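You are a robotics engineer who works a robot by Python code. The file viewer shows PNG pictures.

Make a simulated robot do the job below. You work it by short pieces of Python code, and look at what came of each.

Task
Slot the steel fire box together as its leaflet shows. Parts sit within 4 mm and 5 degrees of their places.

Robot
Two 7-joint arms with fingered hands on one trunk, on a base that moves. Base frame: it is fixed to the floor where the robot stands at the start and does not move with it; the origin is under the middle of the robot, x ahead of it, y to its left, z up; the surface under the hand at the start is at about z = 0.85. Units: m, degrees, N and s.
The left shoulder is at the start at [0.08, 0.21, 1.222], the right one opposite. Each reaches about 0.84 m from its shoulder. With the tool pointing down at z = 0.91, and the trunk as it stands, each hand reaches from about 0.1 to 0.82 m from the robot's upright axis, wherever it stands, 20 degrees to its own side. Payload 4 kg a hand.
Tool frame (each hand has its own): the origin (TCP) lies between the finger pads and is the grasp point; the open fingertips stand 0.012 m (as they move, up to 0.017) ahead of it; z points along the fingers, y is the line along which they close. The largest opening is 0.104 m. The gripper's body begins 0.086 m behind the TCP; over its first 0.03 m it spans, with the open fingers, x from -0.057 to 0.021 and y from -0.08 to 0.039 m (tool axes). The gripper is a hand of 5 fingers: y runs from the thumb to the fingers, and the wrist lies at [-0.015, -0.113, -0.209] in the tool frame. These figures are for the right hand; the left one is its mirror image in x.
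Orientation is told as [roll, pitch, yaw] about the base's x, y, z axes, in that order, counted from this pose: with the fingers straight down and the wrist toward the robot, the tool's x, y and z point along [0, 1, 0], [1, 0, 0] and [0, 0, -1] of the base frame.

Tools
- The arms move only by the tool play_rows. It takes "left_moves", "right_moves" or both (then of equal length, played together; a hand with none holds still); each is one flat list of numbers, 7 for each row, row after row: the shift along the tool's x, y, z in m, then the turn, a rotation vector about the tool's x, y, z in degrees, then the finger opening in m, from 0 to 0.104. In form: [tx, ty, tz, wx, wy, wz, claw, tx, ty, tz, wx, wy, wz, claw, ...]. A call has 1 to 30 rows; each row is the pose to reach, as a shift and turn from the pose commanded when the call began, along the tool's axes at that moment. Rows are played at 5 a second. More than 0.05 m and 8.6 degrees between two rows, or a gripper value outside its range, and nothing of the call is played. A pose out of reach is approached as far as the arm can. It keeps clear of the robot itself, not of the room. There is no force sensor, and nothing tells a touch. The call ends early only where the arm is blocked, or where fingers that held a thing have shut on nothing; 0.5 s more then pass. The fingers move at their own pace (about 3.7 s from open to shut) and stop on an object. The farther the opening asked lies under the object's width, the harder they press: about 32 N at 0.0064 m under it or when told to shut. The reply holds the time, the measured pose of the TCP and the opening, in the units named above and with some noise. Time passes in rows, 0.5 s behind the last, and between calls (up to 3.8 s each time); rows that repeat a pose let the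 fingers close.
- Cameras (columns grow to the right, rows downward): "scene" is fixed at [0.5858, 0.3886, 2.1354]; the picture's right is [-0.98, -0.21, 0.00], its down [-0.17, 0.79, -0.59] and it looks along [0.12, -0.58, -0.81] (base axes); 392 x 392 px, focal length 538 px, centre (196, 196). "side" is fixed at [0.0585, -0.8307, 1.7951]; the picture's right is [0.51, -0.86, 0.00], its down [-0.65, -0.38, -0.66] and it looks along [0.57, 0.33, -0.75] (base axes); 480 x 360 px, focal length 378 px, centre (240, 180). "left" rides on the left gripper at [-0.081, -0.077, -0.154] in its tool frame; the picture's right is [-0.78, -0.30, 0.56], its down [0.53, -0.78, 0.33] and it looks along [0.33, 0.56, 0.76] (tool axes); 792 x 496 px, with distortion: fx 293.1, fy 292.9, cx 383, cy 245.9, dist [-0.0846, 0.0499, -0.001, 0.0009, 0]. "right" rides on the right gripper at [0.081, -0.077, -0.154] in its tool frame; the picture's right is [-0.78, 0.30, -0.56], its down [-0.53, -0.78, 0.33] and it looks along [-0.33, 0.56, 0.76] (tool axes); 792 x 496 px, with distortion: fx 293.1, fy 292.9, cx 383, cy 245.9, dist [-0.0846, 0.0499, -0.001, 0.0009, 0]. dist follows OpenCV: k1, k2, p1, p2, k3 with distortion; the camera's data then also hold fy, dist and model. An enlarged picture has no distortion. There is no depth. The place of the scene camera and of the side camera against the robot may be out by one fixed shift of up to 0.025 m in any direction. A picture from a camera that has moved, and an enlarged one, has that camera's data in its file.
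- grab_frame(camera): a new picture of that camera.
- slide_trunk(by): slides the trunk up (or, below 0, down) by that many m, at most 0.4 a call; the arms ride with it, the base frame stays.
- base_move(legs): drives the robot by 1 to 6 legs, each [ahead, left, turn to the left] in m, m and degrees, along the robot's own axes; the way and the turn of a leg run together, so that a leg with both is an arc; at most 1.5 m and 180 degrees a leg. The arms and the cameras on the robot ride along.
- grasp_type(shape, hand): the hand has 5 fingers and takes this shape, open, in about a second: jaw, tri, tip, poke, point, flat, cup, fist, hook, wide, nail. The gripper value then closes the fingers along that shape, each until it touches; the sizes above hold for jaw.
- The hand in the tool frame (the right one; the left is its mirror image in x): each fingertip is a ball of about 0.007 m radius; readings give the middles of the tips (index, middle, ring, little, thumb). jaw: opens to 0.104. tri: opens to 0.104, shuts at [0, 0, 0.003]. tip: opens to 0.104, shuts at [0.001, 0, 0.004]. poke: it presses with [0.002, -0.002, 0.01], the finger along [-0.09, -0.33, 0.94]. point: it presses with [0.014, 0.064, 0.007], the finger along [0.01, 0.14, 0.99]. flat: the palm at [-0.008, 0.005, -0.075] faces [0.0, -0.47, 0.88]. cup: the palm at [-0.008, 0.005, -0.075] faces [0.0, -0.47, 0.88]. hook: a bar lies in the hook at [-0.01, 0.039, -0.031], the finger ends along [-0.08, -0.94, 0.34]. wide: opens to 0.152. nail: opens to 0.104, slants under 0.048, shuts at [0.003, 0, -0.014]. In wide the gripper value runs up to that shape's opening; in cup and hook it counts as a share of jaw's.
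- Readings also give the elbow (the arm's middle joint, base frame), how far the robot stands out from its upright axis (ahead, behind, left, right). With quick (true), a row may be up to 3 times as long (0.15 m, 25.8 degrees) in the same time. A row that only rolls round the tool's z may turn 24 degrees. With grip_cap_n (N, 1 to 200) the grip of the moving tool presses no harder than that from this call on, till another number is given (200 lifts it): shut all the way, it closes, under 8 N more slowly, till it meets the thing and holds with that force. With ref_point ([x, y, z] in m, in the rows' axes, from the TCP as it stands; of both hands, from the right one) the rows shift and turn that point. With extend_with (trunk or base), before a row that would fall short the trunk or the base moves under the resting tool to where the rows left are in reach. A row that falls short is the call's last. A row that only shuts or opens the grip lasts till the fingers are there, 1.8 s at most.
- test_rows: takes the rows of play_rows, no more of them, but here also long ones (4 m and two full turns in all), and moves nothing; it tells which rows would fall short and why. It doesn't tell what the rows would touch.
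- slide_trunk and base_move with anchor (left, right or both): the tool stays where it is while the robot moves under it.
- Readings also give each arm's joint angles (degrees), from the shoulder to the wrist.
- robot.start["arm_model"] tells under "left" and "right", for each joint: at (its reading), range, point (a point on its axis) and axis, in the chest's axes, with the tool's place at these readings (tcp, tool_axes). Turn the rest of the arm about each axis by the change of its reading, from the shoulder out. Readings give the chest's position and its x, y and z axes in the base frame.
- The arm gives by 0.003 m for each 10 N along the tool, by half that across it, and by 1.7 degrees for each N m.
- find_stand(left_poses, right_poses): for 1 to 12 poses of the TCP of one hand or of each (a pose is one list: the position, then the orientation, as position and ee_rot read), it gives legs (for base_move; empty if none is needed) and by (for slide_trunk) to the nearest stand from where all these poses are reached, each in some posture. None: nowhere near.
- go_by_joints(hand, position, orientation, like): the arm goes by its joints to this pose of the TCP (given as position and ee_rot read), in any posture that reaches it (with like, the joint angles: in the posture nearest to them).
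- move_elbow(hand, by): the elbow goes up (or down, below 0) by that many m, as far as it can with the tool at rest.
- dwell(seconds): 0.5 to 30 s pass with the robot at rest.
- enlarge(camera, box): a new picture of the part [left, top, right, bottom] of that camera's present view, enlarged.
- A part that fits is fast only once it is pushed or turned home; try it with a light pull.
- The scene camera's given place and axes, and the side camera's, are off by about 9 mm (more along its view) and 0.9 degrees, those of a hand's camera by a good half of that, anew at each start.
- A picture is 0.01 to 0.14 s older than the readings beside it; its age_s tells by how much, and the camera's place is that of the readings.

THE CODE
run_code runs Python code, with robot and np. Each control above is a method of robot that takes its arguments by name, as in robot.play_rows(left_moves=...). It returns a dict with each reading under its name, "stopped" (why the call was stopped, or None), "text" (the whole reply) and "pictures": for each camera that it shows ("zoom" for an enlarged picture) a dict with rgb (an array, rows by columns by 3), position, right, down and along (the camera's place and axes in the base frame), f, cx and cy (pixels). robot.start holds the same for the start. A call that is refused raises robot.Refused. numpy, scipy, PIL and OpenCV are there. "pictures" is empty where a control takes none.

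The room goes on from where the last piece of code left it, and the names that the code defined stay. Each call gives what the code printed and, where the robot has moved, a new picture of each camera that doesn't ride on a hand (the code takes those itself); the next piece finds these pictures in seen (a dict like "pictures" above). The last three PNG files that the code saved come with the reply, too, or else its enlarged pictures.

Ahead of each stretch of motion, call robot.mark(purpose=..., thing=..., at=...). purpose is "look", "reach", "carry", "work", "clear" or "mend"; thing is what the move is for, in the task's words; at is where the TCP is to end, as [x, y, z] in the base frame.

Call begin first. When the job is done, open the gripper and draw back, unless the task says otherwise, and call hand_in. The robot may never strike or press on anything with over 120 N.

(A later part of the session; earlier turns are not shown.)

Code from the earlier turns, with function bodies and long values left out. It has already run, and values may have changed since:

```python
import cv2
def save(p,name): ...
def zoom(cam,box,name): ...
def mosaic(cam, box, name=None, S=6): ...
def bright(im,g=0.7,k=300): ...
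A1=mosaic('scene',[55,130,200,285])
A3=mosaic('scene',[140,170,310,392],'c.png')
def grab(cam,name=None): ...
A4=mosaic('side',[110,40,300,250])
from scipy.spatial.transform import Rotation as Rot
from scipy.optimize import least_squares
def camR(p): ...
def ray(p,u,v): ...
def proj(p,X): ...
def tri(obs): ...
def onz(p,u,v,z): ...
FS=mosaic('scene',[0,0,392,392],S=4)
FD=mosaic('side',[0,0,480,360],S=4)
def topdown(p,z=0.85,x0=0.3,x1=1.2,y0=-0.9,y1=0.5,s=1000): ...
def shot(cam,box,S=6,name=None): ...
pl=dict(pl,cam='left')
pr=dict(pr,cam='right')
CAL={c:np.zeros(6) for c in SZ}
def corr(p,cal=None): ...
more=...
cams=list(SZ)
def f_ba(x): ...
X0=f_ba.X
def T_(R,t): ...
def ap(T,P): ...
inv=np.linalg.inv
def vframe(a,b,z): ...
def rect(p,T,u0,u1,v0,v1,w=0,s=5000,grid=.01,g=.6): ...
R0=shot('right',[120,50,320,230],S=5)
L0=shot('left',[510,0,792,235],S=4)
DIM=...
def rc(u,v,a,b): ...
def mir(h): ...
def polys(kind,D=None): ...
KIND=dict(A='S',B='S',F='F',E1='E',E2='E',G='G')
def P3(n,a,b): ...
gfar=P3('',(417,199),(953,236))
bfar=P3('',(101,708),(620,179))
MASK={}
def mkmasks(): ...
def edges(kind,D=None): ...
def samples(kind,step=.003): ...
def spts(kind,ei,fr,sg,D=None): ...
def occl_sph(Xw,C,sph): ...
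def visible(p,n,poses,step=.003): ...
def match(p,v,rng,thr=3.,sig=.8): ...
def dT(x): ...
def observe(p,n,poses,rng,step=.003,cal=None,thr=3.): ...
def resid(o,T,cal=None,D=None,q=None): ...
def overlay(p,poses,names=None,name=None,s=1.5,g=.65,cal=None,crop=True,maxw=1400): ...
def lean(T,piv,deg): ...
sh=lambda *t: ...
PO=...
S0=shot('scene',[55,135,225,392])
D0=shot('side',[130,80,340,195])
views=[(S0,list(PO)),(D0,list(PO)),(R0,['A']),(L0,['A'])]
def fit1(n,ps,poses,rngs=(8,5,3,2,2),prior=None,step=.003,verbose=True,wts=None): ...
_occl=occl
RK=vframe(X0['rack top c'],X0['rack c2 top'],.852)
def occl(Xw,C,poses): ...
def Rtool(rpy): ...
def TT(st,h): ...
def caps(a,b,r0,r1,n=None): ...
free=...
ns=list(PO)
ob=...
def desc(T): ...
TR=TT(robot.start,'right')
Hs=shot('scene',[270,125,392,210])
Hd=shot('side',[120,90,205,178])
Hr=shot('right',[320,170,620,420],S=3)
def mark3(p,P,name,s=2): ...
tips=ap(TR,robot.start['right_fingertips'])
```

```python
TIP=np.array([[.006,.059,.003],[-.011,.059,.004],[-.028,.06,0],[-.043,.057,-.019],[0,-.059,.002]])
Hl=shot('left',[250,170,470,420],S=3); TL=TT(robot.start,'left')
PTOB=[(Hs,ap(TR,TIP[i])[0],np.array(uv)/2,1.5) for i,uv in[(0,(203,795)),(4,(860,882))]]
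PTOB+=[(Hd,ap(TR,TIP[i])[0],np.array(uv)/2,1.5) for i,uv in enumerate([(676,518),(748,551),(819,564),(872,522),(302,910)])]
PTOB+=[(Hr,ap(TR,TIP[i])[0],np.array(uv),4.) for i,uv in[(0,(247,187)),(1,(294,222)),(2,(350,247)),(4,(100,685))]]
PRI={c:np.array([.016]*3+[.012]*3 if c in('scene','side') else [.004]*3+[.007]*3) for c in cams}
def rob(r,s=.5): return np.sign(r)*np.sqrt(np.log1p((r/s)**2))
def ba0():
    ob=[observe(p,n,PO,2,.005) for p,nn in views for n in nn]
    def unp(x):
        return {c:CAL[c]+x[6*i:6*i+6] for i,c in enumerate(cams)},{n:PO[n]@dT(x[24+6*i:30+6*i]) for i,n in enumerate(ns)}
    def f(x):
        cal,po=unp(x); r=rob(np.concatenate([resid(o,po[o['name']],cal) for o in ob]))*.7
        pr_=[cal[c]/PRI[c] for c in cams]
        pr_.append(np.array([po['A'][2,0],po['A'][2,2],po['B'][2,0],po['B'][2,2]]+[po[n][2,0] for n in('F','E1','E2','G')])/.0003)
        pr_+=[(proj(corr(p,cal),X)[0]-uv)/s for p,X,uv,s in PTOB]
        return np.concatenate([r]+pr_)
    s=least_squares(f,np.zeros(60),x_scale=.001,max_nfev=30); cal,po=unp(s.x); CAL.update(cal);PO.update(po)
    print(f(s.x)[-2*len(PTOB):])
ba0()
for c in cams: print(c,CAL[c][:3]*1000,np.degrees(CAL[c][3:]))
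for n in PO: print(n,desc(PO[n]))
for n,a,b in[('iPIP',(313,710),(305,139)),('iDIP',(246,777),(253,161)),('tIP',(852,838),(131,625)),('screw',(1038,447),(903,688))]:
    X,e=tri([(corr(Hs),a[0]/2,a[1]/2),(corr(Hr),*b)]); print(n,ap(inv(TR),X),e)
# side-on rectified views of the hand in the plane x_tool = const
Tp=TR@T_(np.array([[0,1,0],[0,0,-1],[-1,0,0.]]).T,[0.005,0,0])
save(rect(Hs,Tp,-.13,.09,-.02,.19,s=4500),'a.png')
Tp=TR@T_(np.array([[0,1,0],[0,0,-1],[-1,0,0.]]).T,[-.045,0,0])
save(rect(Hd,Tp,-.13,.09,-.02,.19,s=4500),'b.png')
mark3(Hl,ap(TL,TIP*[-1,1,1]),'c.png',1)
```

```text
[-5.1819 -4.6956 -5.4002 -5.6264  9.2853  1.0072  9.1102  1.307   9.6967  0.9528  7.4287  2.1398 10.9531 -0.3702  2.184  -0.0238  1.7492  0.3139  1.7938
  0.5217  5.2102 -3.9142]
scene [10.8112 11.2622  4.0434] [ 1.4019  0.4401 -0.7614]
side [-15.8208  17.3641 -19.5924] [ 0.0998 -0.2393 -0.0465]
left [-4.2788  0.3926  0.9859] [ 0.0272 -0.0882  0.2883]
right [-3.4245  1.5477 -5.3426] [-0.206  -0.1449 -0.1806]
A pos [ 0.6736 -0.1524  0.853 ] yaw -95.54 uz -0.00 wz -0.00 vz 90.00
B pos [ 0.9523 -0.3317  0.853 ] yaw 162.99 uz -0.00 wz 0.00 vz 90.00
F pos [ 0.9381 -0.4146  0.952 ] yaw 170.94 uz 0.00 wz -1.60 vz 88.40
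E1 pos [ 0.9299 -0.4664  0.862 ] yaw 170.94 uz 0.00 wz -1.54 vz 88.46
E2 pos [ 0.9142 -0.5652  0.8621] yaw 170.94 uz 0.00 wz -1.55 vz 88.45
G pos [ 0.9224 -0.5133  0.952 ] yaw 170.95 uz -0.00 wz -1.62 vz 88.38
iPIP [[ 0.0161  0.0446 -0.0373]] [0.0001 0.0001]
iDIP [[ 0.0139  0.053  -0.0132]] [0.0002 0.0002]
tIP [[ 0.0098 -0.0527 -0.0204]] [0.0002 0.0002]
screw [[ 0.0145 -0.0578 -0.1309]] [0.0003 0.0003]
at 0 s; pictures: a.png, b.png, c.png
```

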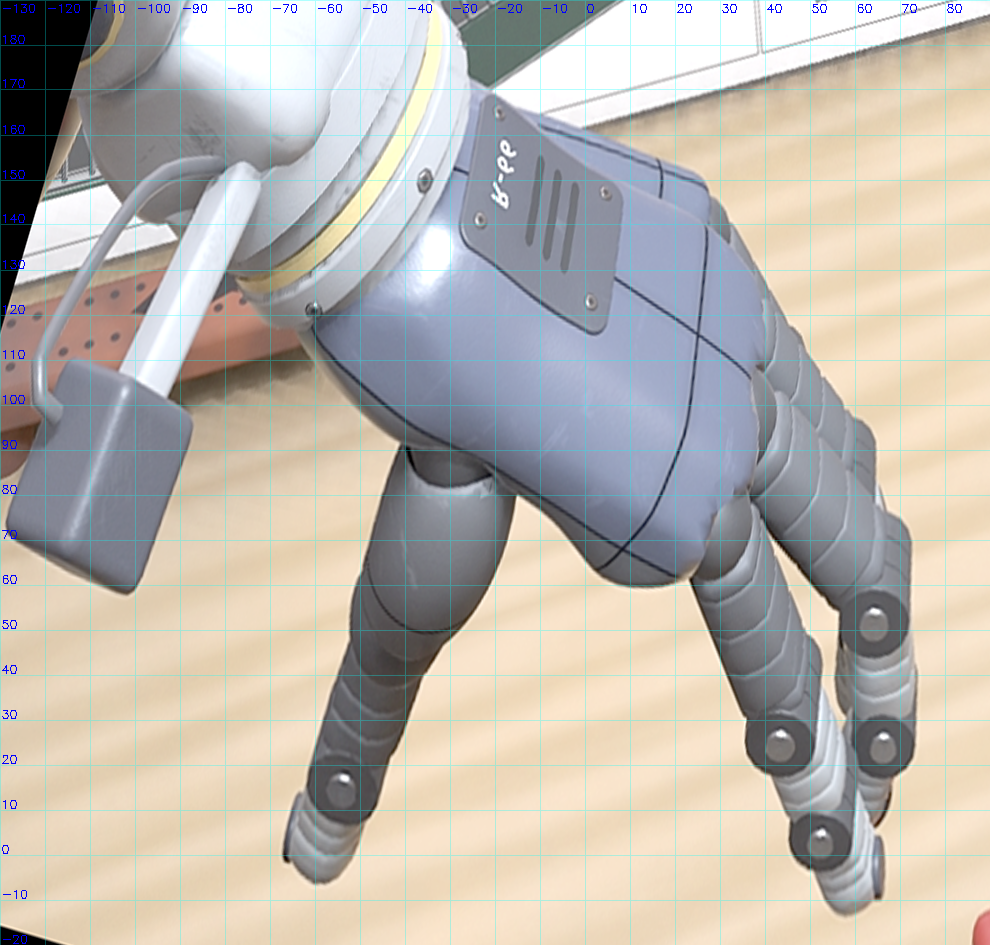

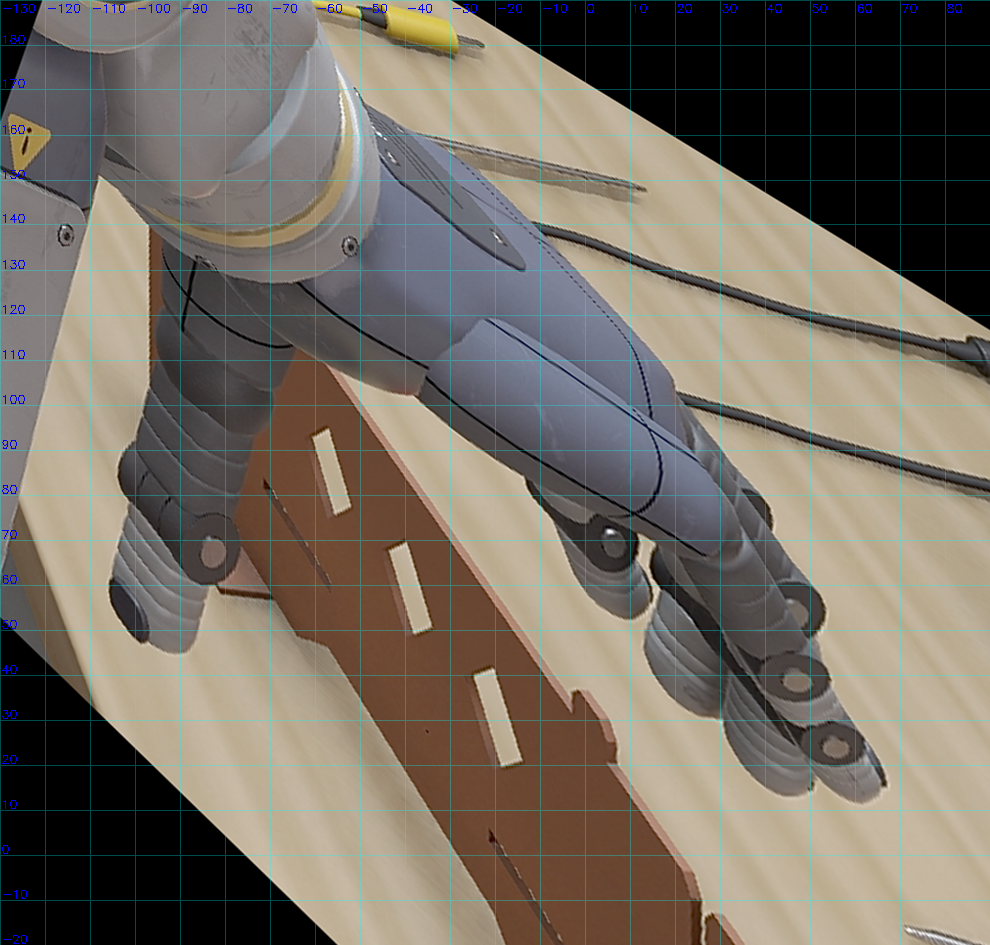

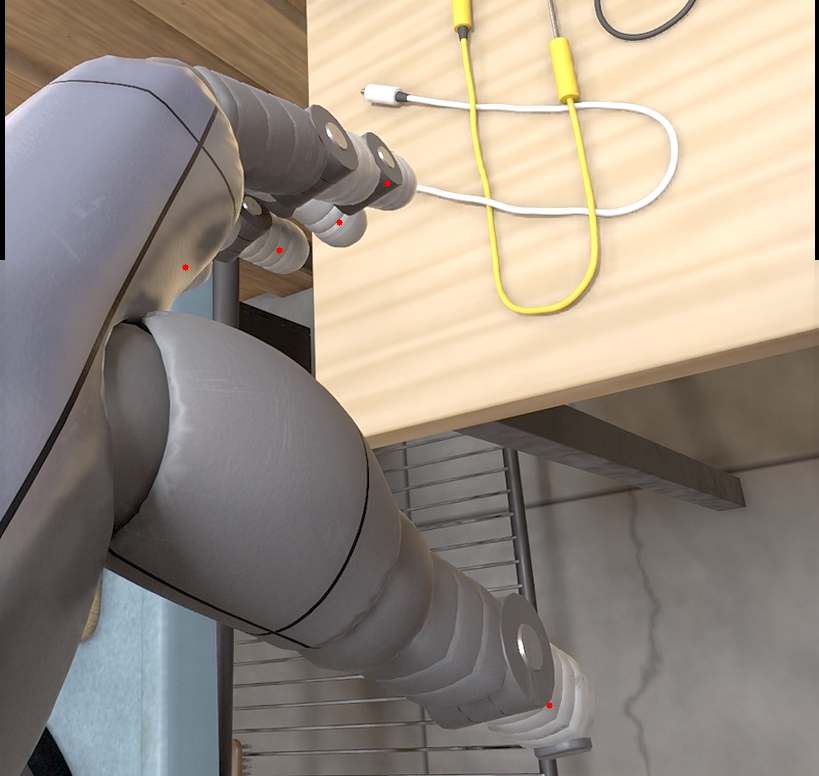

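```python
print([np.round(proj(corr(p),X)[0]-uv,1) for p,X,uv,s in PTOB])
ZT=PO['A'][2,3]
e1=onz(corr(A3),963,262,ZT); e2=onz(corr(A3),445,1290,ZT); print(e1,e2)
es=(e2-e1)/np.linalg.norm(e2-e1); ed=np.cross(es,[0,0,1]); print(np.degrees(np.arctan2(ed[1],ed[0])))
bx=[tri([(corr(p),u,v) for p,u,v in more[k]])[0] for k in('box1','box2','box3','box4')]
TB=T_(np.c_[ed,es,[0,0,1]],e1+es*((bx[1]-e1)@es)); TBi=inv(TB); print(TB)
tb=lambda X:ap(TBi,X)
print('box',tb(bx)); print('corner',tb(e1))
for k in('probe','plug','foot r1','foot r2','foot l1','foot l2'): 
    X=tri([(corr(p),u,v) for p,u,v in more[k]])[0]; print(k,tb(X),ap(inv(PO['A']),X))
for n in PO: print(n,desc(TBi@PO[n]))
print('blower',tb(tri([(corr(A4),657,328),(corr(A1),272/1.5,1296/1.5)])[0]),tb(onz(corr(A4),665,488,ZT)),tb(onz(corr(A4),570,425,ZT)))
print('loops',tb(onz(corr(pl),458,181,ZT)),tb(onz(corr(pl),470,220,ZT)),tb(onz(corr(pl),440,262,ZT)))
print('leg foot',tb(onz(corr(A3),690,1022,0)),tb(onz(corr(A3),640,1000,0)),'left leg',tb(onz(corr(pl),490,334,0)))
print('robot',tb([0,0,0]),'base front',onz(corr(pl),680,460,.25),onz(corr(pr),82,430,.25))
AM=robot.start['arm_model']
def fk(h,q,allp=False):
    m=AM[h]; T=np.eye(4); P=[];Ax=[]
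    for i in range(7):
        a=np.array(m['axis'][i]);a=a/np.linalg.norm(a);p=np.array(m['point'][i]); th=np.radians(q[i]-m['at'][i])
        K=np.array([[0,-a[2],a[1]],[a[2],0,-a[0]],[-a[1],a[0],0]]); R=np.eye(3)+np.sin(th)*K+(1-np.cos(th))*K@K
        P.append(T[:3,:3]@p+T[:3,3]);Ax.append(T[:3,:3]@a); T=T@T_(R,p-R@p)
    T=T@T_(np.array(m['tool_axes']).T,m['tcp'])
    return (T,np.array(P),np.array(Ax)) if allp else T
def ik(h,T,q0,it=150,pull=.05):
    rg=np.array(AM[h]['range']); q=np.array(q0,float); mid=rg.mean(1); hw=(rg[:,1]-rg[:,0])/2
    for k in range(it):
        F,P,Ax=fk(h,q,True); e=np.r_[T[:3,3]-F[:3,3],.3*Rot.from_matrix(T[:3,:3]@F[:3,:3].T).as_rotvec()]
        J=np.vstack([np.cross(Ax,F[:3,3]-P).T,.3*Ax.T]); Ji=J.T@inv(J@J.T+1e-4*np.eye(6))
        g=-((q-mid)/hw)**5*pull*(k<it-15)*4
        dq=Ji@e+(np.eye(7)-Ji@J)@g; dq*=min(1,.25/(abs(dq).max()+1e-9)); q=np.clip(q+np.degrees(dq),rg[:,0],rg[:,1])
    return q,np.linalg.norm(e),np.min(np.minimum(q-rg[:,0],rg[:,1]-q)),P
for h in AM:
    T,P,_=fk(h,AM[h]['at'],True); print(h,np.linalg.norm(P[3]-P[1]),np.linalg.norm(P[5]-P[3]),ap(inv(T),P[5]))
save(bright(FD['rgb'],.6,320),'a.png'); save(bright(FS['rgb'],.7,290),'b.png')
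```

```text
[array([0.6, 0. ]), array([ 1.3, -0.8]), array([ 0.5, -0.1]), array([0.2, 0.4]), array([ 1. , -0.1]), array([-2.8,  1.6]), array([ 1.1, -2.1]), array([-2.1, -0.9]), array([-2.8,  1.1]), array([-1.6,  2.4]), array([ 2.1, -5.8])]
[ 0.4539 -0.5793  0.853 ] [ 0.6048 -0.035   0.853 ]
-15.485270392325113
[[ 0.9637  0.267   0.      0.5236]
 [-0.267   0.9637  0.     -0.328 ]
 [ 0.      0.      1.      0.853 ]
 [ 0.      0.      0.      1.    ]]
box [[ 0.1774 -0.0007  0.111 ]
 [ 0.0809  0.      0.1117]
 [ 0.079  -0.2096  0.1125]
 [ 0.1756 -0.2108  0.1121]]
corner [[-0.     -0.2608  0.    ]]
probe [[0.242  0.2174 0.0035]] [[ 0.017   0.0035 -0.1436]]
plug [[0.2278 0.1575 0.0034]] [[ 0.0735  0.0034 -0.1193]]
foot r1 [[0.093 0.121 0.001]] [[0.0862 0.001  0.0198]]
foot r2 [[0.0894 0.1438 0.0001]] [[0.0631 0.0001 0.0195]]
foot l1 [[0.0678 0.2682 0.0001]] [[-0.0632  0.0001  0.0193]]
foot l2 [[0.0636 0.2914 0.    ]] [[-0.0867  0.      0.0193]]
A pos [ 0.0977  0.2093 -0.    ] yaw -80.05 uz -0.00 wz -0.00 vz 90.00
B pos [0.4141 0.1109 0.    ] yaw 178.48 uz -0.00 wz 0.00 vz 90.00
F pos [0.4226 0.0273 0.099 ] yaw -173.57 uz 0.00 wz -1.60 vz 88.40
E1 pos [ 0.4285 -0.0248  0.009 ] yaw -173.57 uz 0.00 wz -1.54 vz 88.46
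E2 pos [ 0.4397 -0.1242  0.0091] yaw -173.57 uz 0.00 wz -1.55 vz 88.45
G pos [ 0.4339 -0.0721  0.099 ] yaw -173.57 uz -0.00 wz -1.62 vz 88.38
blower [[0.3826 0.25   0.1217]] [[ 0.3815  0.2483 -0.    ]] [[ 0.3791  0.3392 -0.    ]]
loops [[0.208  0.4443 0.    ]] [[ 0.1213  0.4408 -0.    ]] [[ 0.0637  0.5081 -0.    ]]
leg foot [[ 0.0295 -0.2109 -0.853 ]] [[ 0.0666 -0.2092 -0.853 ]] left leg [[ 0.0454  0.6609 -0.853 ]]
robot [[-0.5921  0.1763 -0.853 ]] base front [ 0.2755 -0.0001  0.25  ] [ 0.196  -0.1875  0.25  ]
left 0.30058331623694623 0.30067312816412445 [[ 0.015  -0.1135 -0.2092]]
right 0.30065097704813804 0.30061977646189547 [[-0.0149 -0.1134 -0.2092]]
at 0 s; pictures: a.png, b.png
```

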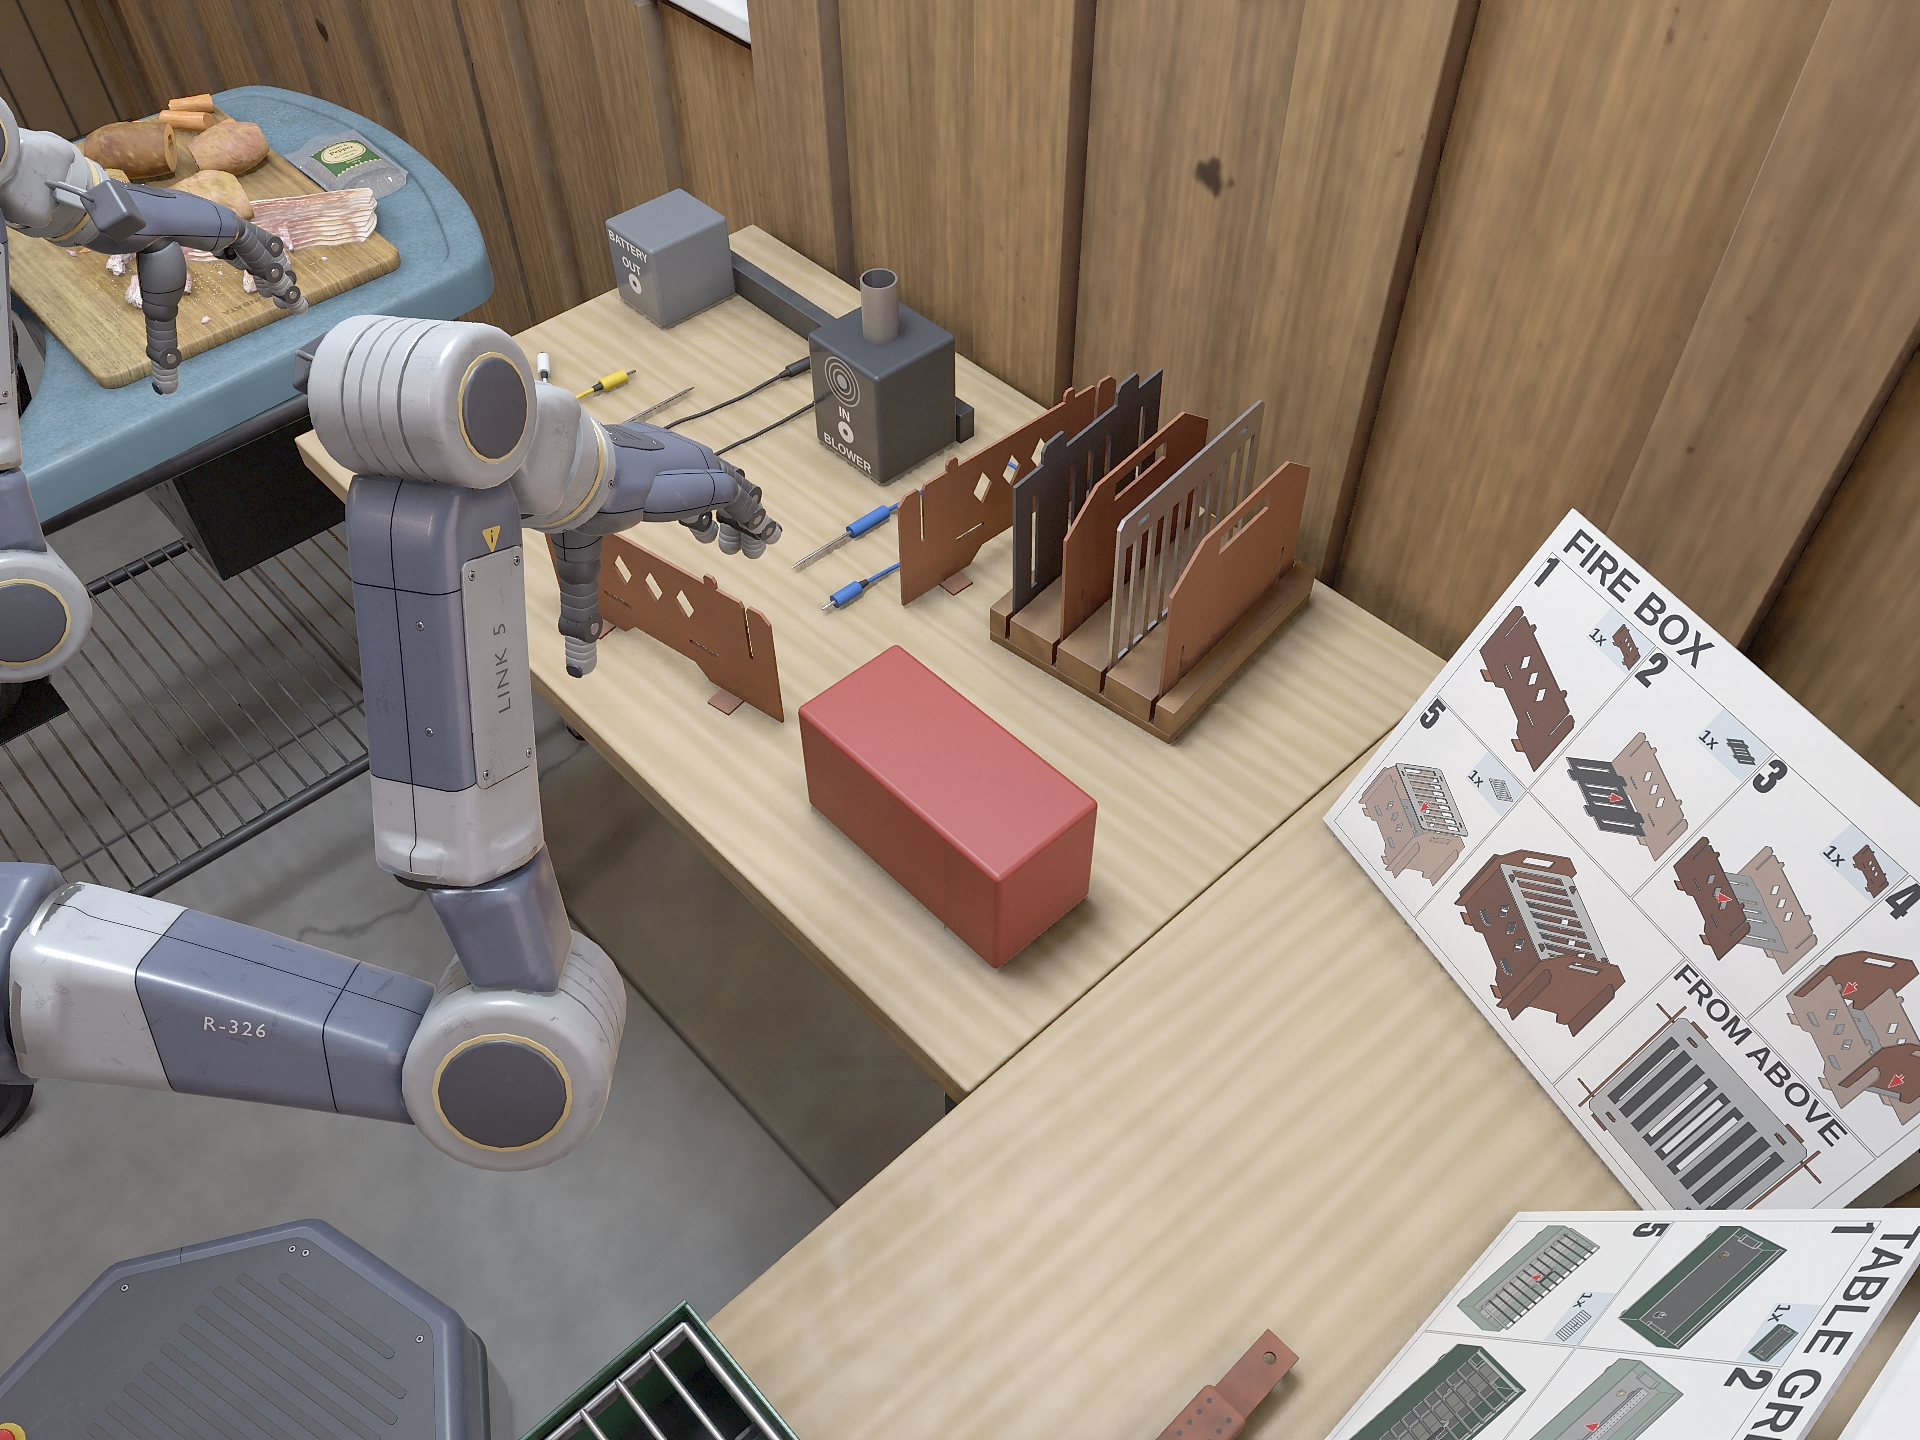

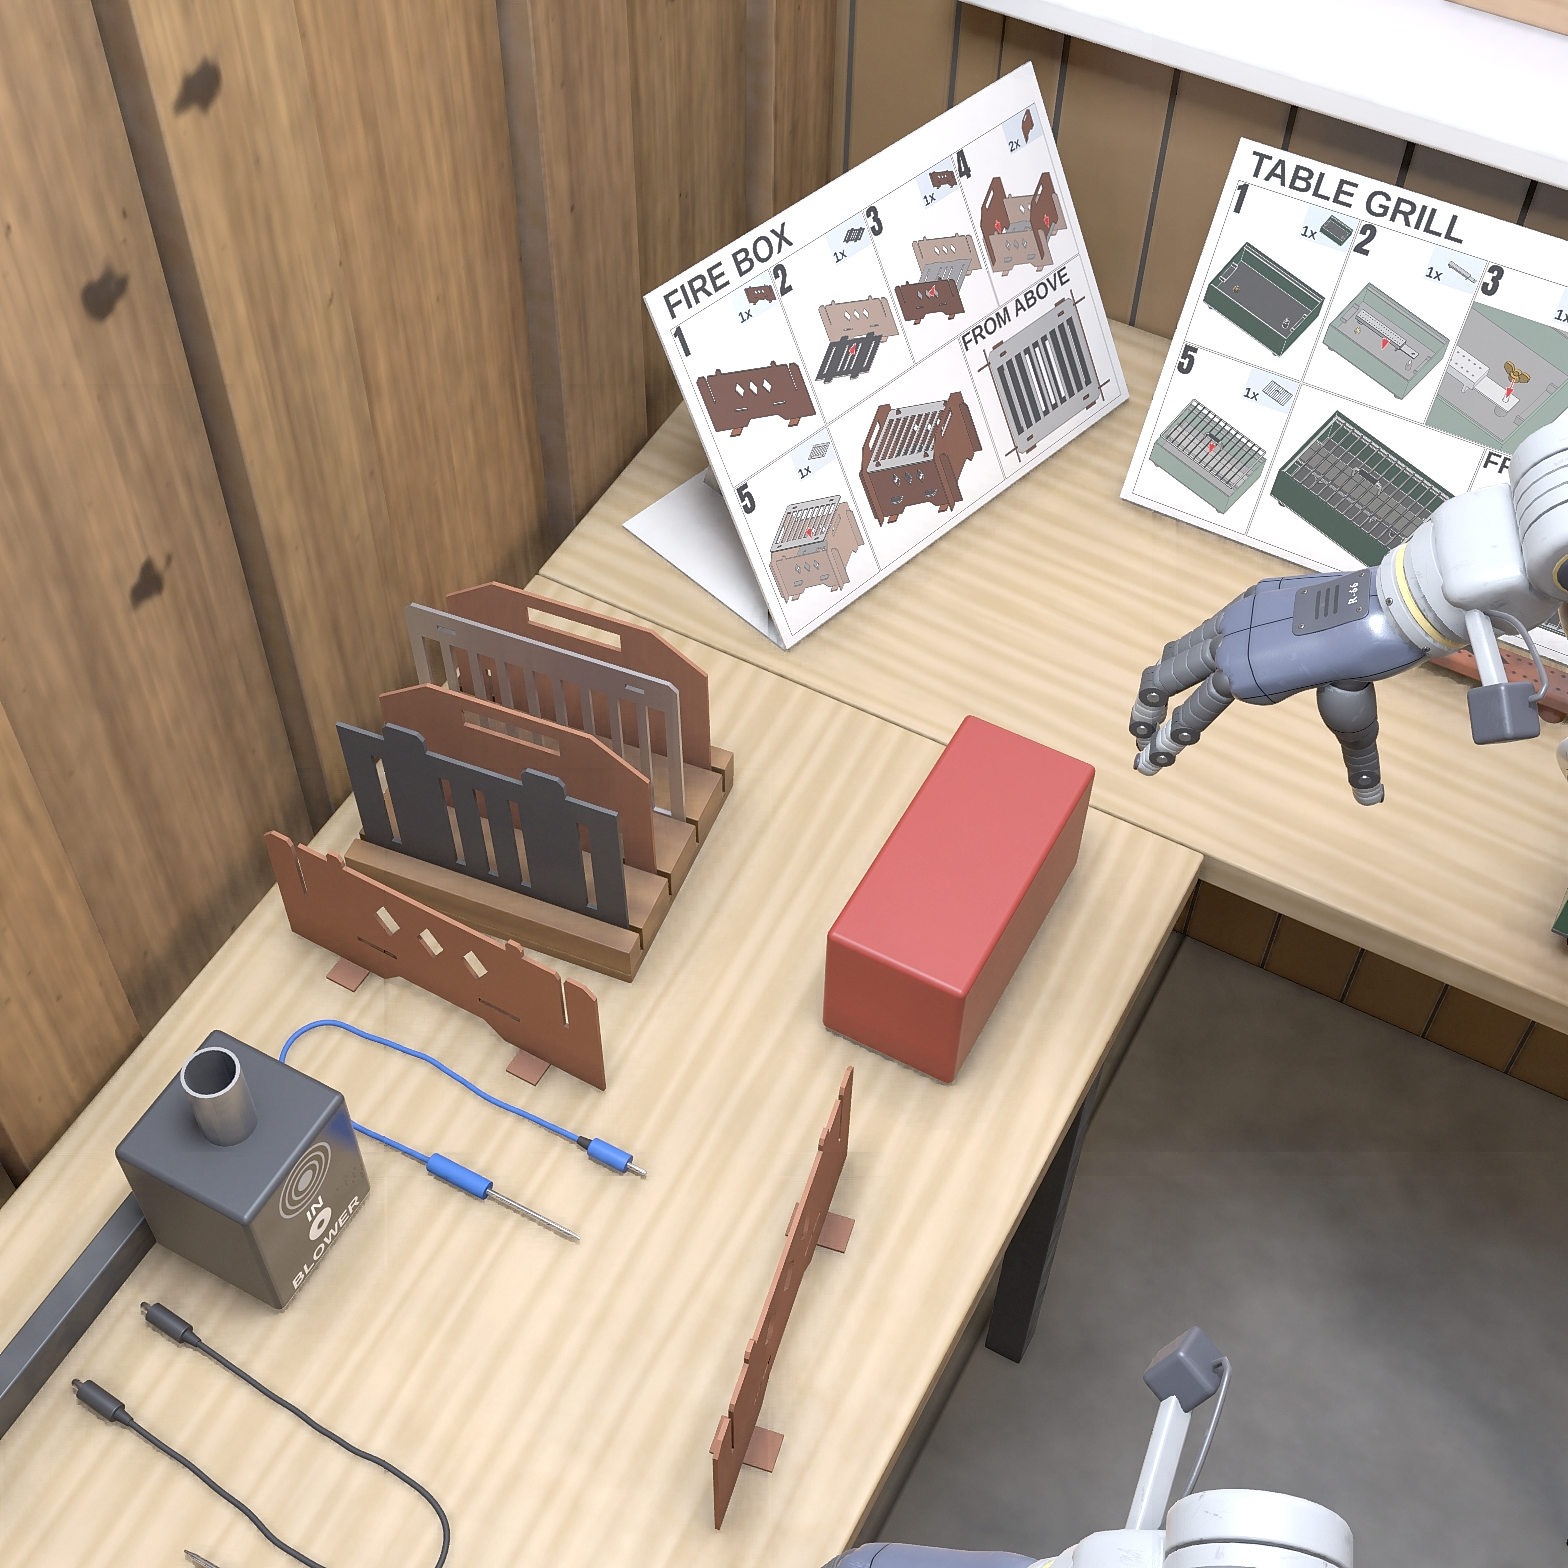

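```python
def Rx(a): return dT(np.r_[0,0,0,np.radians(a),0,0])
def Ry(a): return dT(np.r_[0,0,0,0,np.radians(a),0])
def Rz(a): return dT(np.r_[0,0,0,0,0,np.radians(a)])
def ax(y,z,t=(0,0,0)):
    y=np.array(y,float);z=np.array(z,float); return T_(np.c_[np.cross(y,z),y,z],t)
def gtop(u,v,sgn=1,beta=0):   # tool in plate frame, from above; y_tool = sgn*w; wrist leans to +u by beta
    return sh(u,v,0)@Rz(-beta)@ax([0,0,sgn],[0,-1,0])
def rpy(T): return Rot.from_matrix(T[:3,:3]@np.array([[0,1,0],[1,0,0],[0,0,-1.]])).as_euler('xyz',degrees=True)
SC=.195; DA=.052
SID=T_(np.array([[0,1,0],[0,0,1],[1,0,0.]]).T,[0,0,0])   # u=+s, v=up, w=+d
At=TB@sh(DA,SC,0)@SID; Bt=TB@sh(DA+.15,SC,0)@SID
Ft=lambda al,back=0:At@sh(0,.0395,0)@Rx(90-al)@sh(0,.075+back,0)
gFL=ax([0,0,1],[-1,0,0],[.029,.016,0])
Fh=TB@sh(.17,SC-.02,.17)@SID
END=T_(np.array([[-1,0,0],[0,0,1],[0,1,0.]]).T,[0,0,0])
PO['A']=PO['A']@Ry(180) if (TBi@PO['A'])[1,0]<0 else PO['A']
poses={'L A':('left',PO['A']@gtop(0,.11)),'L At':('left',At@gtop(0,.11)),'L hand':('left',Fh@gFL),'L pre':('left',Fh@gFL@sh(0,0,-.11)),'L F':('left',Ft(11)@gFL),'L out':('left',Ft(11)@gFL@sh(0,0,-.13)),
'R F-':('right',PO['F']@gtop(0,.06,-1,20)),'R F+':('right',PO['F']@gtop(0,.06,1,15)),'R F-up':('right',sh(0,0,.06)@PO['F']@gtop(0,.06,-1,20)),'R hand':('right',Fh@gtop(0,.06,1,-20)),
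'R B-':('right',PO['B']@gtop(0,.06,-1,15)),'R B+':('right',PO['B']@gtop(0,.06,1,0)),'R Bt':('right',Bt@gtop(0,.09,1,-15)),
'R E1+':('right',PO['E1']@gtop(0,.125,1,20)),'R E2+':('right',PO['E2']@gtop(0,.125,1,20)),'R E2-':('right',PO['E2']@gtop(0,.125,-1,20)),'R G-':('right',PO['G']@gtop(0,.08,-1,20)),
'R El+':('right',TB@sh(DA+.075,SC+.105,0)@END@gtop(0,.125,1,20)),'R El-':('right',TB@sh(DA+.075,SC+.105,0)@END@gtop(0,.125,-1,20)),'R Er+':('right',TB@sh(DA+.075,SC-.105,0)@END@gtop(0,.125,1,20)),'R Er-':('right',TB@sh(DA+.075,SC-.105,0)@END@gtop(0,.125,-1,20))}
def evalstand(d,s,hd,z=1.2216):
    C=TB@sh(d,s,z-ZT)@Rz(hd)
    for k,(h,T) in poses.items():
        q,e,m,P=ik(h,inv(C)@T,AM[h]['at']); print('%-7s'%k,np.round(q),'err %.3f marg %.0f'%(e,m),'elb',np.round(ap(TBi@C,P[3])[0],2),'wr(chest)',np.round(P[5],2))
evalstand(-.29,.15,5)
lp=[list(T[:3,3])+list(rpy(T)) for k,(h,T) in poses.items() if h=='left']
rp=[list(T[:3,3])+list(rpy(T)) for k,(h,T) in poses.items() if k in('R F-','R hand','R B-','R Bt','R E1+','R E2-','R G-','R El+','R Er-')]
r=robot.find_stand(left_poses=np.array(lp).tolist(),right_poses=np.array(rp).tolist()); print(r['text'])
```

```text
L A     [ -76.   25.   40.  118.  -39. -102.   19.] err 0.000 marg 13 elb [-0.21  0.25  0.09] wr(chest) [ 0.28  0.03 -0.05]
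L At    [ -68.   16.   22.  126.  -30. -107.   22.] err 0.000 marg 8 elb [-0.21  0.31  0.08] wr(chest) [ 0.23  0.04 -0.05]
L hand  [-38.   8.  47. 101.  78. -68.  17.] err 0.000 marg 46 elb [-0.22  0.34  0.07] wr(chest) [ 0.37  0.23 -0.2 ]
L pre   [ 11.  13.  15.  93.  85. -85.  16.] err 0.000 marg 30 elb [-0.19  0.37  0.07] wr(chest) [ 0.38  0.34 -0.2 ]
L F     [ 14.  15. -10.  89.  57. -99.  87.] err 0.000 marg 16 elb [-0.18  0.39  0.07] wr(chest) [ 0.42  0.25 -0.2 ]
L out   [ -10.   83.  126.   78.  -71. -105.    5.] err 0.000 marg 10 elb [0.06 0.32 0.34] wr(chest) [ 0.43  0.38 -0.2 ]
R F-    [-14.  68.  -4.  39. -39. -96. 102.] err 0.000 marg 19 elb [0.06 0.03 0.24] wr(chest) [ 0.61 -0.07 -0.02]
R F+    [  12.   85.  -40.   13.   77.  -85. -100.] err 0.000 marg 11 elb [ 0.1  -0.1   0.33] wr(chest) [ 0.66 -0.29 -0.  ]
R F-up  [ -10.   75.  -14.   38.  -29. -103.  101.] err 0.000 marg 12 elb [0.08 0.02 0.28] wr(chest) [ 0.61 -0.07  0.04]
R hand  [ 32.  89. -77. 114.  58. -82.  93.] err 0.000 marg 33 elb [ 0.06 -0.21  0.36] wr(chest) [ 0.34 -0.09  0.05]
R B-    [-27.  85. -44.   2.   6. -83. 127.] err 0.182 marg 0 elb [0.06 0.1  0.34] wr(chest) [ 0.6   0.09 -0.03]
R B+    [  -6.   91.  -33.    2.   73.  -76. -102.] err 0.199 marg 0 elb [ 0.1  -0.01  0.36] wr(chest) [ 0.67 -0.14  0.02]
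R Bt    [ 25.  57. -81. 102.  26. -81.  79.] err 0.000 marg 34 elb [ 0.03 -0.16  0.2 ] wr(chest) [ 0.38 -0.06 -0.08]
R E1+   [  20.   80.  -42.   19.   80.  -83. -107.] err 0.000 marg 17 elb [ 0.08 -0.14  0.3 ] wr(chest) [ 0.65 -0.34 -0.03]
R E2+   [  18.   95.  -30.    2.   71.  -84. -131.] err 0.136 marg 0 elb [ 0.09 -0.13  0.37] wr(chest) [ 0.64 -0.39  0.05]
R E2-   [  7.  63. -17.  45. -24. -89.  94.] err 0.000 marg 26 elb [ 0.06 -0.07  0.22] wr(chest) [ 0.61 -0.22 -0.05]
R G-    [  1.  68. -14.  45. -28. -96.  94.] err 0.000 marg 19 elb [ 0.07 -0.03  0.24] wr(chest) [ 0.61 -0.17 -0.  ]
R El+   [ 12.  65. -77.  99.  52. -67.  -9.] err 0.000 marg 48 elb [ 0.07 -0.1   0.24] wr(chest) [ 0.36  0.01 -0.04]
R El-   [ -35.   95. -114.   51.   91. -111.  172.] err 0.057 marg 0 elb [0.05 0.13 0.4 ] wr(chest) [ 0.35  0.23 -0.05]
R Er+   [ 59.  62. -84. 119.  72. -67. -37.] err 0.000 marg 28 elb [-0.06 -0.28  0.23] wr(chest) [ 0.34 -0.2  -0.04]
R Er-   [   8.   91. -102.  102.   77. -115.  172.] err 0.115 marg 0 elb [ 0.1  -0.09  0.38] wr(chest) [ 0.33  0.02 -0.05]
legs: [[0.3, -0.15, 0.0], [0.0, 0.0, 15.0]]
by: -0.1
at 0 s; pictures: scene, side
```

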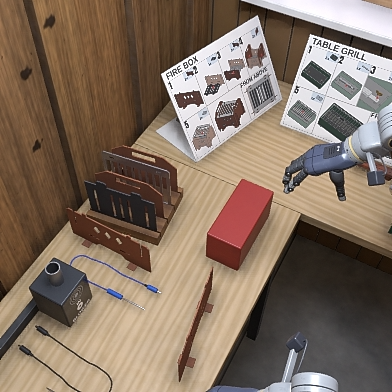

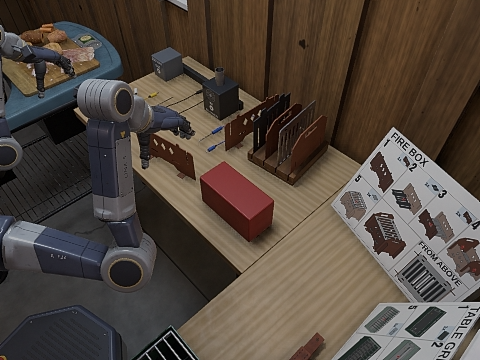

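```python
def ik(h,T,q0,it=100,pull=.03):
    rg=np.array(AM[h]['range']); q=np.array(q0,float); mid=rg.mean(1); hw=(rg[:,1]-rg[:,0])/2
    for k in range(it):
        F,P,Ax=fk(h,q,True); e=np.r_[T[:3,3]-F[:3,3],.3*Rot.from_matrix(T[:3,:3]@F[:3,:3].T).as_rotvec()]
        J=np.vstack([np.cross(Ax,F[:3,3]-P).T,.3*Ax.T]); Ji=J.T@inv(J@J.T+(1e-4+.05*np.linalg.norm(e))*np.eye(6))
        g=-((q-mid)/hw)**5*pull*(k<it-15)*4; nv=np.linalg.svd(J)[2][-1]
        dq=Ji@e+nv*(nv@g); dq*=min(1,.25/(abs(dq).max()+1e-9)); q=np.clip(q+np.degrees(dq),rg[:,0],rg[:,1])
    return q,np.linalg.norm(e),np.min(np.minimum(q-rg[:,0],rg[:,1]-q)),P
poses['R B+']=('right',PO['B']@gtop(0,.1,1,5)); poses['R hand+']=('right',Fh@gtop(0,.06,1,5))
for k in('R El-','R Er-'): poses.pop(k)
for st in[(-.265,.135,15.5),(-.28,.13,24)]:
    print(st,ap(TB,[st[0],st[1],0])); evalstand(*st)
```

```text
(-0.265, 0.135, 15.5) [[ 0.3042 -0.1272  0.853 ]]
L A     [ -68.   23.   22.  116.  -32. -104.   23.] err 0.000 marg 11 elb [-0.19  0.28  0.09] wr(chest) [ 0.26  0.   -0.05]
L At    [ -64.   16.   11.  125.  -26. -107.   22.] err 0.000 marg 8 elb [-0.21  0.31  0.08] wr(chest) [ 0.22  0.02 -0.05]
L hand  [-54.  14.  57.  97.  74. -75.  15.] err 0.000 marg 40 elb [-0.21  0.31  0.08] wr(chest) [ 0.38  0.18 -0.2 ]
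L pre   [-16.  18.  36.  89.  79. -90.  14.] err 0.000 marg 25 elb [-0.17  0.35  0.08] wr(chest) [ 0.41  0.29 -0.2 ]
L F     [ -31.   21.   37.   85.   43. -108.   79.] err 0.000 marg 7 elb [-0.16  0.32  0.08] wr(chest) [ 0.44  0.19 -0.2 ]
L out   [ -20.   81.  123.   74.  -68. -106.    8.] err 0.000 marg 9 elb [0.05 0.32 0.33] wr(chest) [ 0.47  0.31 -0.2 ]
R F-    [   6.   59.  -24.   62.  -24. -111.  104.] err 0.000 marg 4 elb [ 0.11 -0.01  0.2 ] wr(chest) [ 0.57 -0.16 -0.02]
R F+    [ 39.  76. -57.  48.  89. -84. -84.] err 0.000 marg 31 elb [ 0.12 -0.18  0.29] wr(chest) [ 0.58 -0.39 -0.  ]
R F-up  [  15.   72.  -46.   61.    1. -115.  112.] err 0.021 marg 0 elb [ 0.15 -0.06  0.26] wr(chest) [ 0.57 -0.15  0.04]
R hand  [ 43.  93. -77. 125.  60. -86. 104.] err 0.000 marg 22 elb [ 0.12 -0.2   0.38] wr(chest) [ 0.3  -0.13  0.05]
R B-    [  -6.   64.  -28.   32.  -14. -104.  127.] err 0.000 marg 11 elb [0.11 0.04 0.22] wr(chest) [ 0.62 -0.08 -0.11]
R B+    [ 27.  71. -53.  41.  83. -79. -71.] err 0.000 marg 36 elb [ 0.14 -0.12  0.26] wr(chest) [ 0.61 -0.31 -0.06]
R Bt    [ 36.  43. -77. 114.  14. -92.  74.] err 0.000 marg 23 elb [ 0.05 -0.13  0.15] wr(chest) [ 0.34 -0.1  -0.08]
R E1+   [ 46.  72. -56.  50.  88. -82. -92.] err 0.000 marg 33 elb [ 0.1  -0.2   0.26] wr(chest) [ 0.55 -0.43 -0.03]
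R E2+   [  48.   76.  -51.   33.   89.  -88. -108.] err 0.000 marg 27 elb [ 0.1  -0.21  0.29] wr(chest) [ 0.54 -0.53 -0.03]
R E2-   [  28.   55.  -32.   66.  -15. -100.   96.] err 0.000 marg 15 elb [ 0.09 -0.11  0.18] wr(chest) [ 0.54 -0.3  -0.05]
R G-    [  23.   60.  -33.   67.  -13. -109.   98.] err 0.000 marg 6 elb [ 0.11 -0.09  0.21] wr(chest) [ 0.55 -0.25 -0.  ]
R El+   [ 21.  63. -80. 110.  45. -72.   1.] err 0.000 marg 37 elb [ 0.13 -0.09  0.23] wr(chest) [ 0.34 -0.04 -0.04]
R Er+   [ 78.  51. -86. 131.  65. -76. -36.] err 0.000 marg 16 elb [-0.04 -0.26  0.18] wr(chest) [ 0.28 -0.24 -0.04]
R hand+ [  24.  108.  -86.  112.   73. -100.   99.] err 0.000 marg 15 elb [ 0.14 -0.11  0.46] wr(chest) [ 0.32 -0.04  0.07]
(-0.28, 0.13, 24) [[ 0.2884 -0.128   0.853 ]]
L A     [ -66.   28.   17.  108.  -29. -101.   21.] err 0.000 marg 14 elb [-0.21  0.27  0.1 ] wr(chest) [ 0.27 -0.04 -0.05]
L At    [ -64.   21.    9.  117.  -21. -104.   18.] err 0.000 marg 11 elb [-0.23  0.29  0.08] wr(chest) [ 0.23 -0.02 -0.05]
L hand  [-51.  24.  49.  87.  69. -77.  13.] err 0.000 marg 38 elb [-0.21  0.29  0.09] wr(chest) [ 0.42  0.12 -0.2 ]
L pre   [-21.  26.  33.  79.  75. -89.  11.] err 0.000 marg 26 elb [-0.18  0.35  0.09] wr(chest) [ 0.47  0.22 -0.2 ]
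L F     [ -43.   33.   48.   74.   30. -109.   71.] err 0.000 marg 6 elb [-0.15  0.29  0.11] wr(chest) [ 0.48  0.12 -0.2 ]
L out   [ -29.   71.  106.   61.  -48. -112.   23.] err 0.000 marg 3 elb [-0.01  0.31  0.28] wr(chest) [ 0.53  0.24 -0.2 ]
R F-    [  12.   55.  -15.   67.  -32. -110.   98.] err 0.000 marg 5 elb [0.11 0.02 0.18] wr(chest) [ 0.55 -0.24 -0.02]
R F+    [ 51.  75. -58.  51.  90. -85. -83.] err 0.000 marg 30 elb [ 0.12 -0.18  0.28] wr(chest) [ 0.53 -0.47 -0.  ]
R F-up  [  16.   63.  -22.   66.  -25. -115.   96.] err 0.015 marg 0 elb [0.13 0.   0.22] wr(chest) [ 0.55 -0.24  0.04]
R hand  [ 55.  93. -76. 129.  61. -86. 104.] err 0.000 marg 18 elb [ 0.12 -0.2   0.38] wr(chest) [ 0.29 -0.17  0.05]
R B-    [   2.   59.  -19.   40.  -23. -106.  122.] err 0.000 marg 9 elb [0.11 0.06 0.2 ] wr(chest) [ 0.61 -0.17 -0.11]
R B+    [ 40.  69. -55.  46.  83. -80. -70.] err 0.000 marg 35 elb [ 0.14 -0.12  0.25] wr(chest) [ 0.57 -0.4  -0.06]
R Bt    [ 48.  35. -75. 118.  10. -94.  67.] err 0.000 marg 21 elb [ 0.02 -0.12  0.12] wr(chest) [ 0.34 -0.15 -0.08]
R E1+   [ 57.  71. -56.  53.  88. -83. -92.] err 0.000 marg 32 elb [ 0.1  -0.2   0.26] wr(chest) [ 0.5  -0.51 -0.03]
R E2+   [  59.   75.  -51.   35.   89.  -90. -109.] err 0.000 marg 25 elb [ 0.1  -0.21  0.28] wr(chest) [ 0.47 -0.61 -0.03]
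R E2-   [  37.   52.  -26.   70.  -19. -100.   91.] err 0.000 marg 15 elb [ 0.09 -0.09  0.17] wr(chest) [ 0.51 -0.38 -0.05]
R G-    [  30.   57.  -25.   71.  -20. -109.   92.] err 0.000 marg 6 elb [ 0.11 -0.06  0.19] wr(chest) [ 0.52 -0.33 -0.  ]
R El+   [ 33.  62. -81. 114.  44. -73.   2.] err 0.000 marg 33 elb [ 0.13 -0.09  0.22] wr(chest) [ 0.34 -0.09 -0.04]
R Er+   [ 91.  42. -83. 134.  63. -85. -43.] err 0.000 marg 13 elb [-0.07 -0.22  0.14] wr(chest) [ 0.26 -0.28 -0.04]
R hand+ [  36.  108.  -84.  116.   74. -100.  101.] err 0.000 marg 15 elb [ 0.15 -0.11  0.46] wr(chest) [ 0.33 -0.09  0.07]
at 0 s; pictures: none, as the robot has not moved
```

```python
from scipy.spatial.transform import Slerp
ST=dict(robot.start); CMD={h:TT(ST,h) for h in('left','right')}; GAP={'left':.104,'right':.104}
def upd(r,sync=False):
    ST.update({k:v for k,v in r.items() if k!='pictures'})
    if sync:
        for h in CMD: CMD[h]=TT(ST,h)
def cur(h): return TT(ST,h)
def err(Ta,Tb): return np.r_[(Ta[:3,3]-Tb[:3,3])*1000,np.degrees(Rot.from_matrix(Ta[:3,:3]@Tb[:3,:3].T).as_rotvec())]
def show(hs=('left','right')):
    print('t',ST['t'],'stopped',ST['stopped'],'chest',ST['chest position'],ST['robot x, y, heading'])
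    for h in hs: print(h,'tb',tb(ST[h+'_position'])[0],'rot',ST[h+'_ee_rot'],'gap',ST[h+'_finger_gap'],'err',np.round(err(TBi@cur(h),TBi@CMD[h]),1),'q',ST[h+'_joint angles'],'elb',np.round(tb(ST[h+'_elbow'])[0],2))
def path(h,wps,v=.035,w=7.5,win=2.):
    # wps: (T, gap[, m per row[, least rows]])
    Ts=[CMD[h]];gs=[GAP[h]];ts=[0.]
    for wp in wps:
        T=wp[0];g=gs[-1] if wp[1] is None else wp[1]; vv=wp[2] if len(wp)>2 and wp[2] else v; e=err(T,Ts[-1])
        ts.append(ts[-1]+max(np.linalg.norm(e[:3])/1000/vv,np.linalg.norm(e[3:])/w,wp[3] if len(wp)>3 else 0,.05));Ts.append(T);gs.append(g)
    n=int(np.ceil(ts[-1]+win-1e-6)); ts=np.array(ts)*(n-win)/ts[-1]; Ts=np.array(Ts); sl=Slerp(ts,Rot.from_matrix(Ts[:,:3,:3])); out=[]
    for k in range(1,n+1):
        t=np.clip(np.linspace(k-win,k,11),0,ts[-1])
        out.append((T_(sl(t).mean().as_matrix(),[np.interp(t,ts,Ts[:,i,3]).mean() for i in range(3)]),float(np.interp(k,ts,gs))))
    return out
def flat(h,rows):
    o=[]; Ci=inv(CMD[h])
    for T,g in rows:
        D=Ci@T; o+=list(D[:3,3])+list(np.degrees(Rot.from_matrix(D[:3,:3]).as_rotvec()))+[min(max(g,0),.104)]
    return [float(x) for x in o]
def play(left=None,right=None,test=False,quiet=False,**kw):
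    R={h:list(r) for h,r in(('left',left),('right',right)) if r}; n=max(len(r) for r in R.values())
    for h in R: R[h]+=[R[h][-1]]*(n-len(R[h]))
    if test:
        idx=np.unique(np.linspace(0,n-1,min(n,30)).round().astype(int))
        print(n,'rows:',robot.test_rows(**{h+'_moves':flat(h,[R[h][i] for i in idx]) for h in R})['text']); return
    for i in range(0,n,30):
        r=robot.play_rows(**{h+'_moves':flat(h,R[h][i:i+30]) for h in R},**kw); upd(r); play.r=r
        for h in R: CMD[h],GAP[h]=R[h][i:i+30][-1]
        bad=any(np.linalg.norm(err(cur(h),CMD[h])[:3])>12 for h in R)
        if r['stopped'] or bad:
            print('!!',r['text'])
            for h in R: CMD[h]=cur(h)
            return False
    if not quiet: show(list(R))
    return True
goal=ap(TB,[-.26,.14,0])[0]; print(goal)
th=np.radians(-5.); d=goal[:2]-np.array(ST['robot x, y, heading'][:2]); c,s_=np.cos(-th/2),np.sin(-th/2)
leg=[c*d[0]-s_*d[1],s_*d[0]+c*d[1],-5.]
robot.mark(purpose='reach',thing='first side plate and floor plate of the fire box',at=[float(x) for x in (sh(*goal[:2],0)@Rz(-5)@cur('right'))[:3,3]])
r=robot.base_move(legs=[[float(x) for x in leg]]); upd(r,True); print(r['text']); show()
```

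```text
[ 0.3104 -0.1237  0.853 ]
t: 2.9
left_position: [0.8832, -0.0573, 1.1461]
left_ee_rot: [0.0, 0.2, -4.9]
left_finger_gap: 0.1039
left_shape: jaw
left_fingertips: [[-0.0055, 0.0579, 0.0027], [0.0115, 0.0597, 0.0038], [0.0286, 0.0595, 0.0004], [0.0427, 0.0567, -0.0189], [-0.0004, -0.0585, 0.0015]]
left_joint angles: [-22.1, 66.4, 13.3, 88.8, -21.9, -115.2, -3.8]
left_elbow: [0.6451, -0.045, 1.0841]
right_position: [0.7419, -0.531, 1.2095]
right_ee_rot: [0.1, 0.2, -4.9]
right_finger_gap: 0.1037
right_shape: jaw
right_fingertips: [[0.0053, 0.0583, 0.0026], [-0.0113, 0.0593, 0.0043], [-0.0285, 0.0585, -0.0002], [-0.0426, 0.0571, -0.0193], [0.0012, -0.0585, 0.0023]]
right_joint angles: [58.3, 81.2, -29.5, 95.0, 63.8, -115.4, 14.0]
right_elbow: [0.4965, -0.608, 1.1585]
trunk travel left (down, up): [-0.597, 0.243]
robot x, y, heading: [0.3099, -0.1247, -5.0]
stands out: [0.642, 0.27, 0.292, 0.537]
chest position: [0.3145, -0.1261, 1.222]
chest axes: [[0.9963, -0.0855, -0.0036], [0.0855, 0.9963, 0.0016], [0.0035, -0.0019, 1.0]]
t 2.9 stopped None chest [0.3145, -0.1261, 1.222] [0.3099, -0.1247, -5.0]
left tb [0.2743 0.3569 0.2931] rot [0.0, 0.2, -4.9] gap 0.1039 err [0. 0. 0. 0. 0. 0.] q [-22.1, 66.4, 13.3, 88.8, -21.9, -115.2, -3.8] elb [0.04 0.31 0.23]
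right tb [ 0.2646 -0.1373  0.3565] rot [0.1, 0.2, -4.9] gap 0.1037 err [0. 0. 0. 0. 0. 0.] q [58.3, 81.2, -29.5, 95.0, 63.8, -115.4, 14.0] elb [ 0.05 -0.28  0.31]
at 3 s; pictures: scene, side
```

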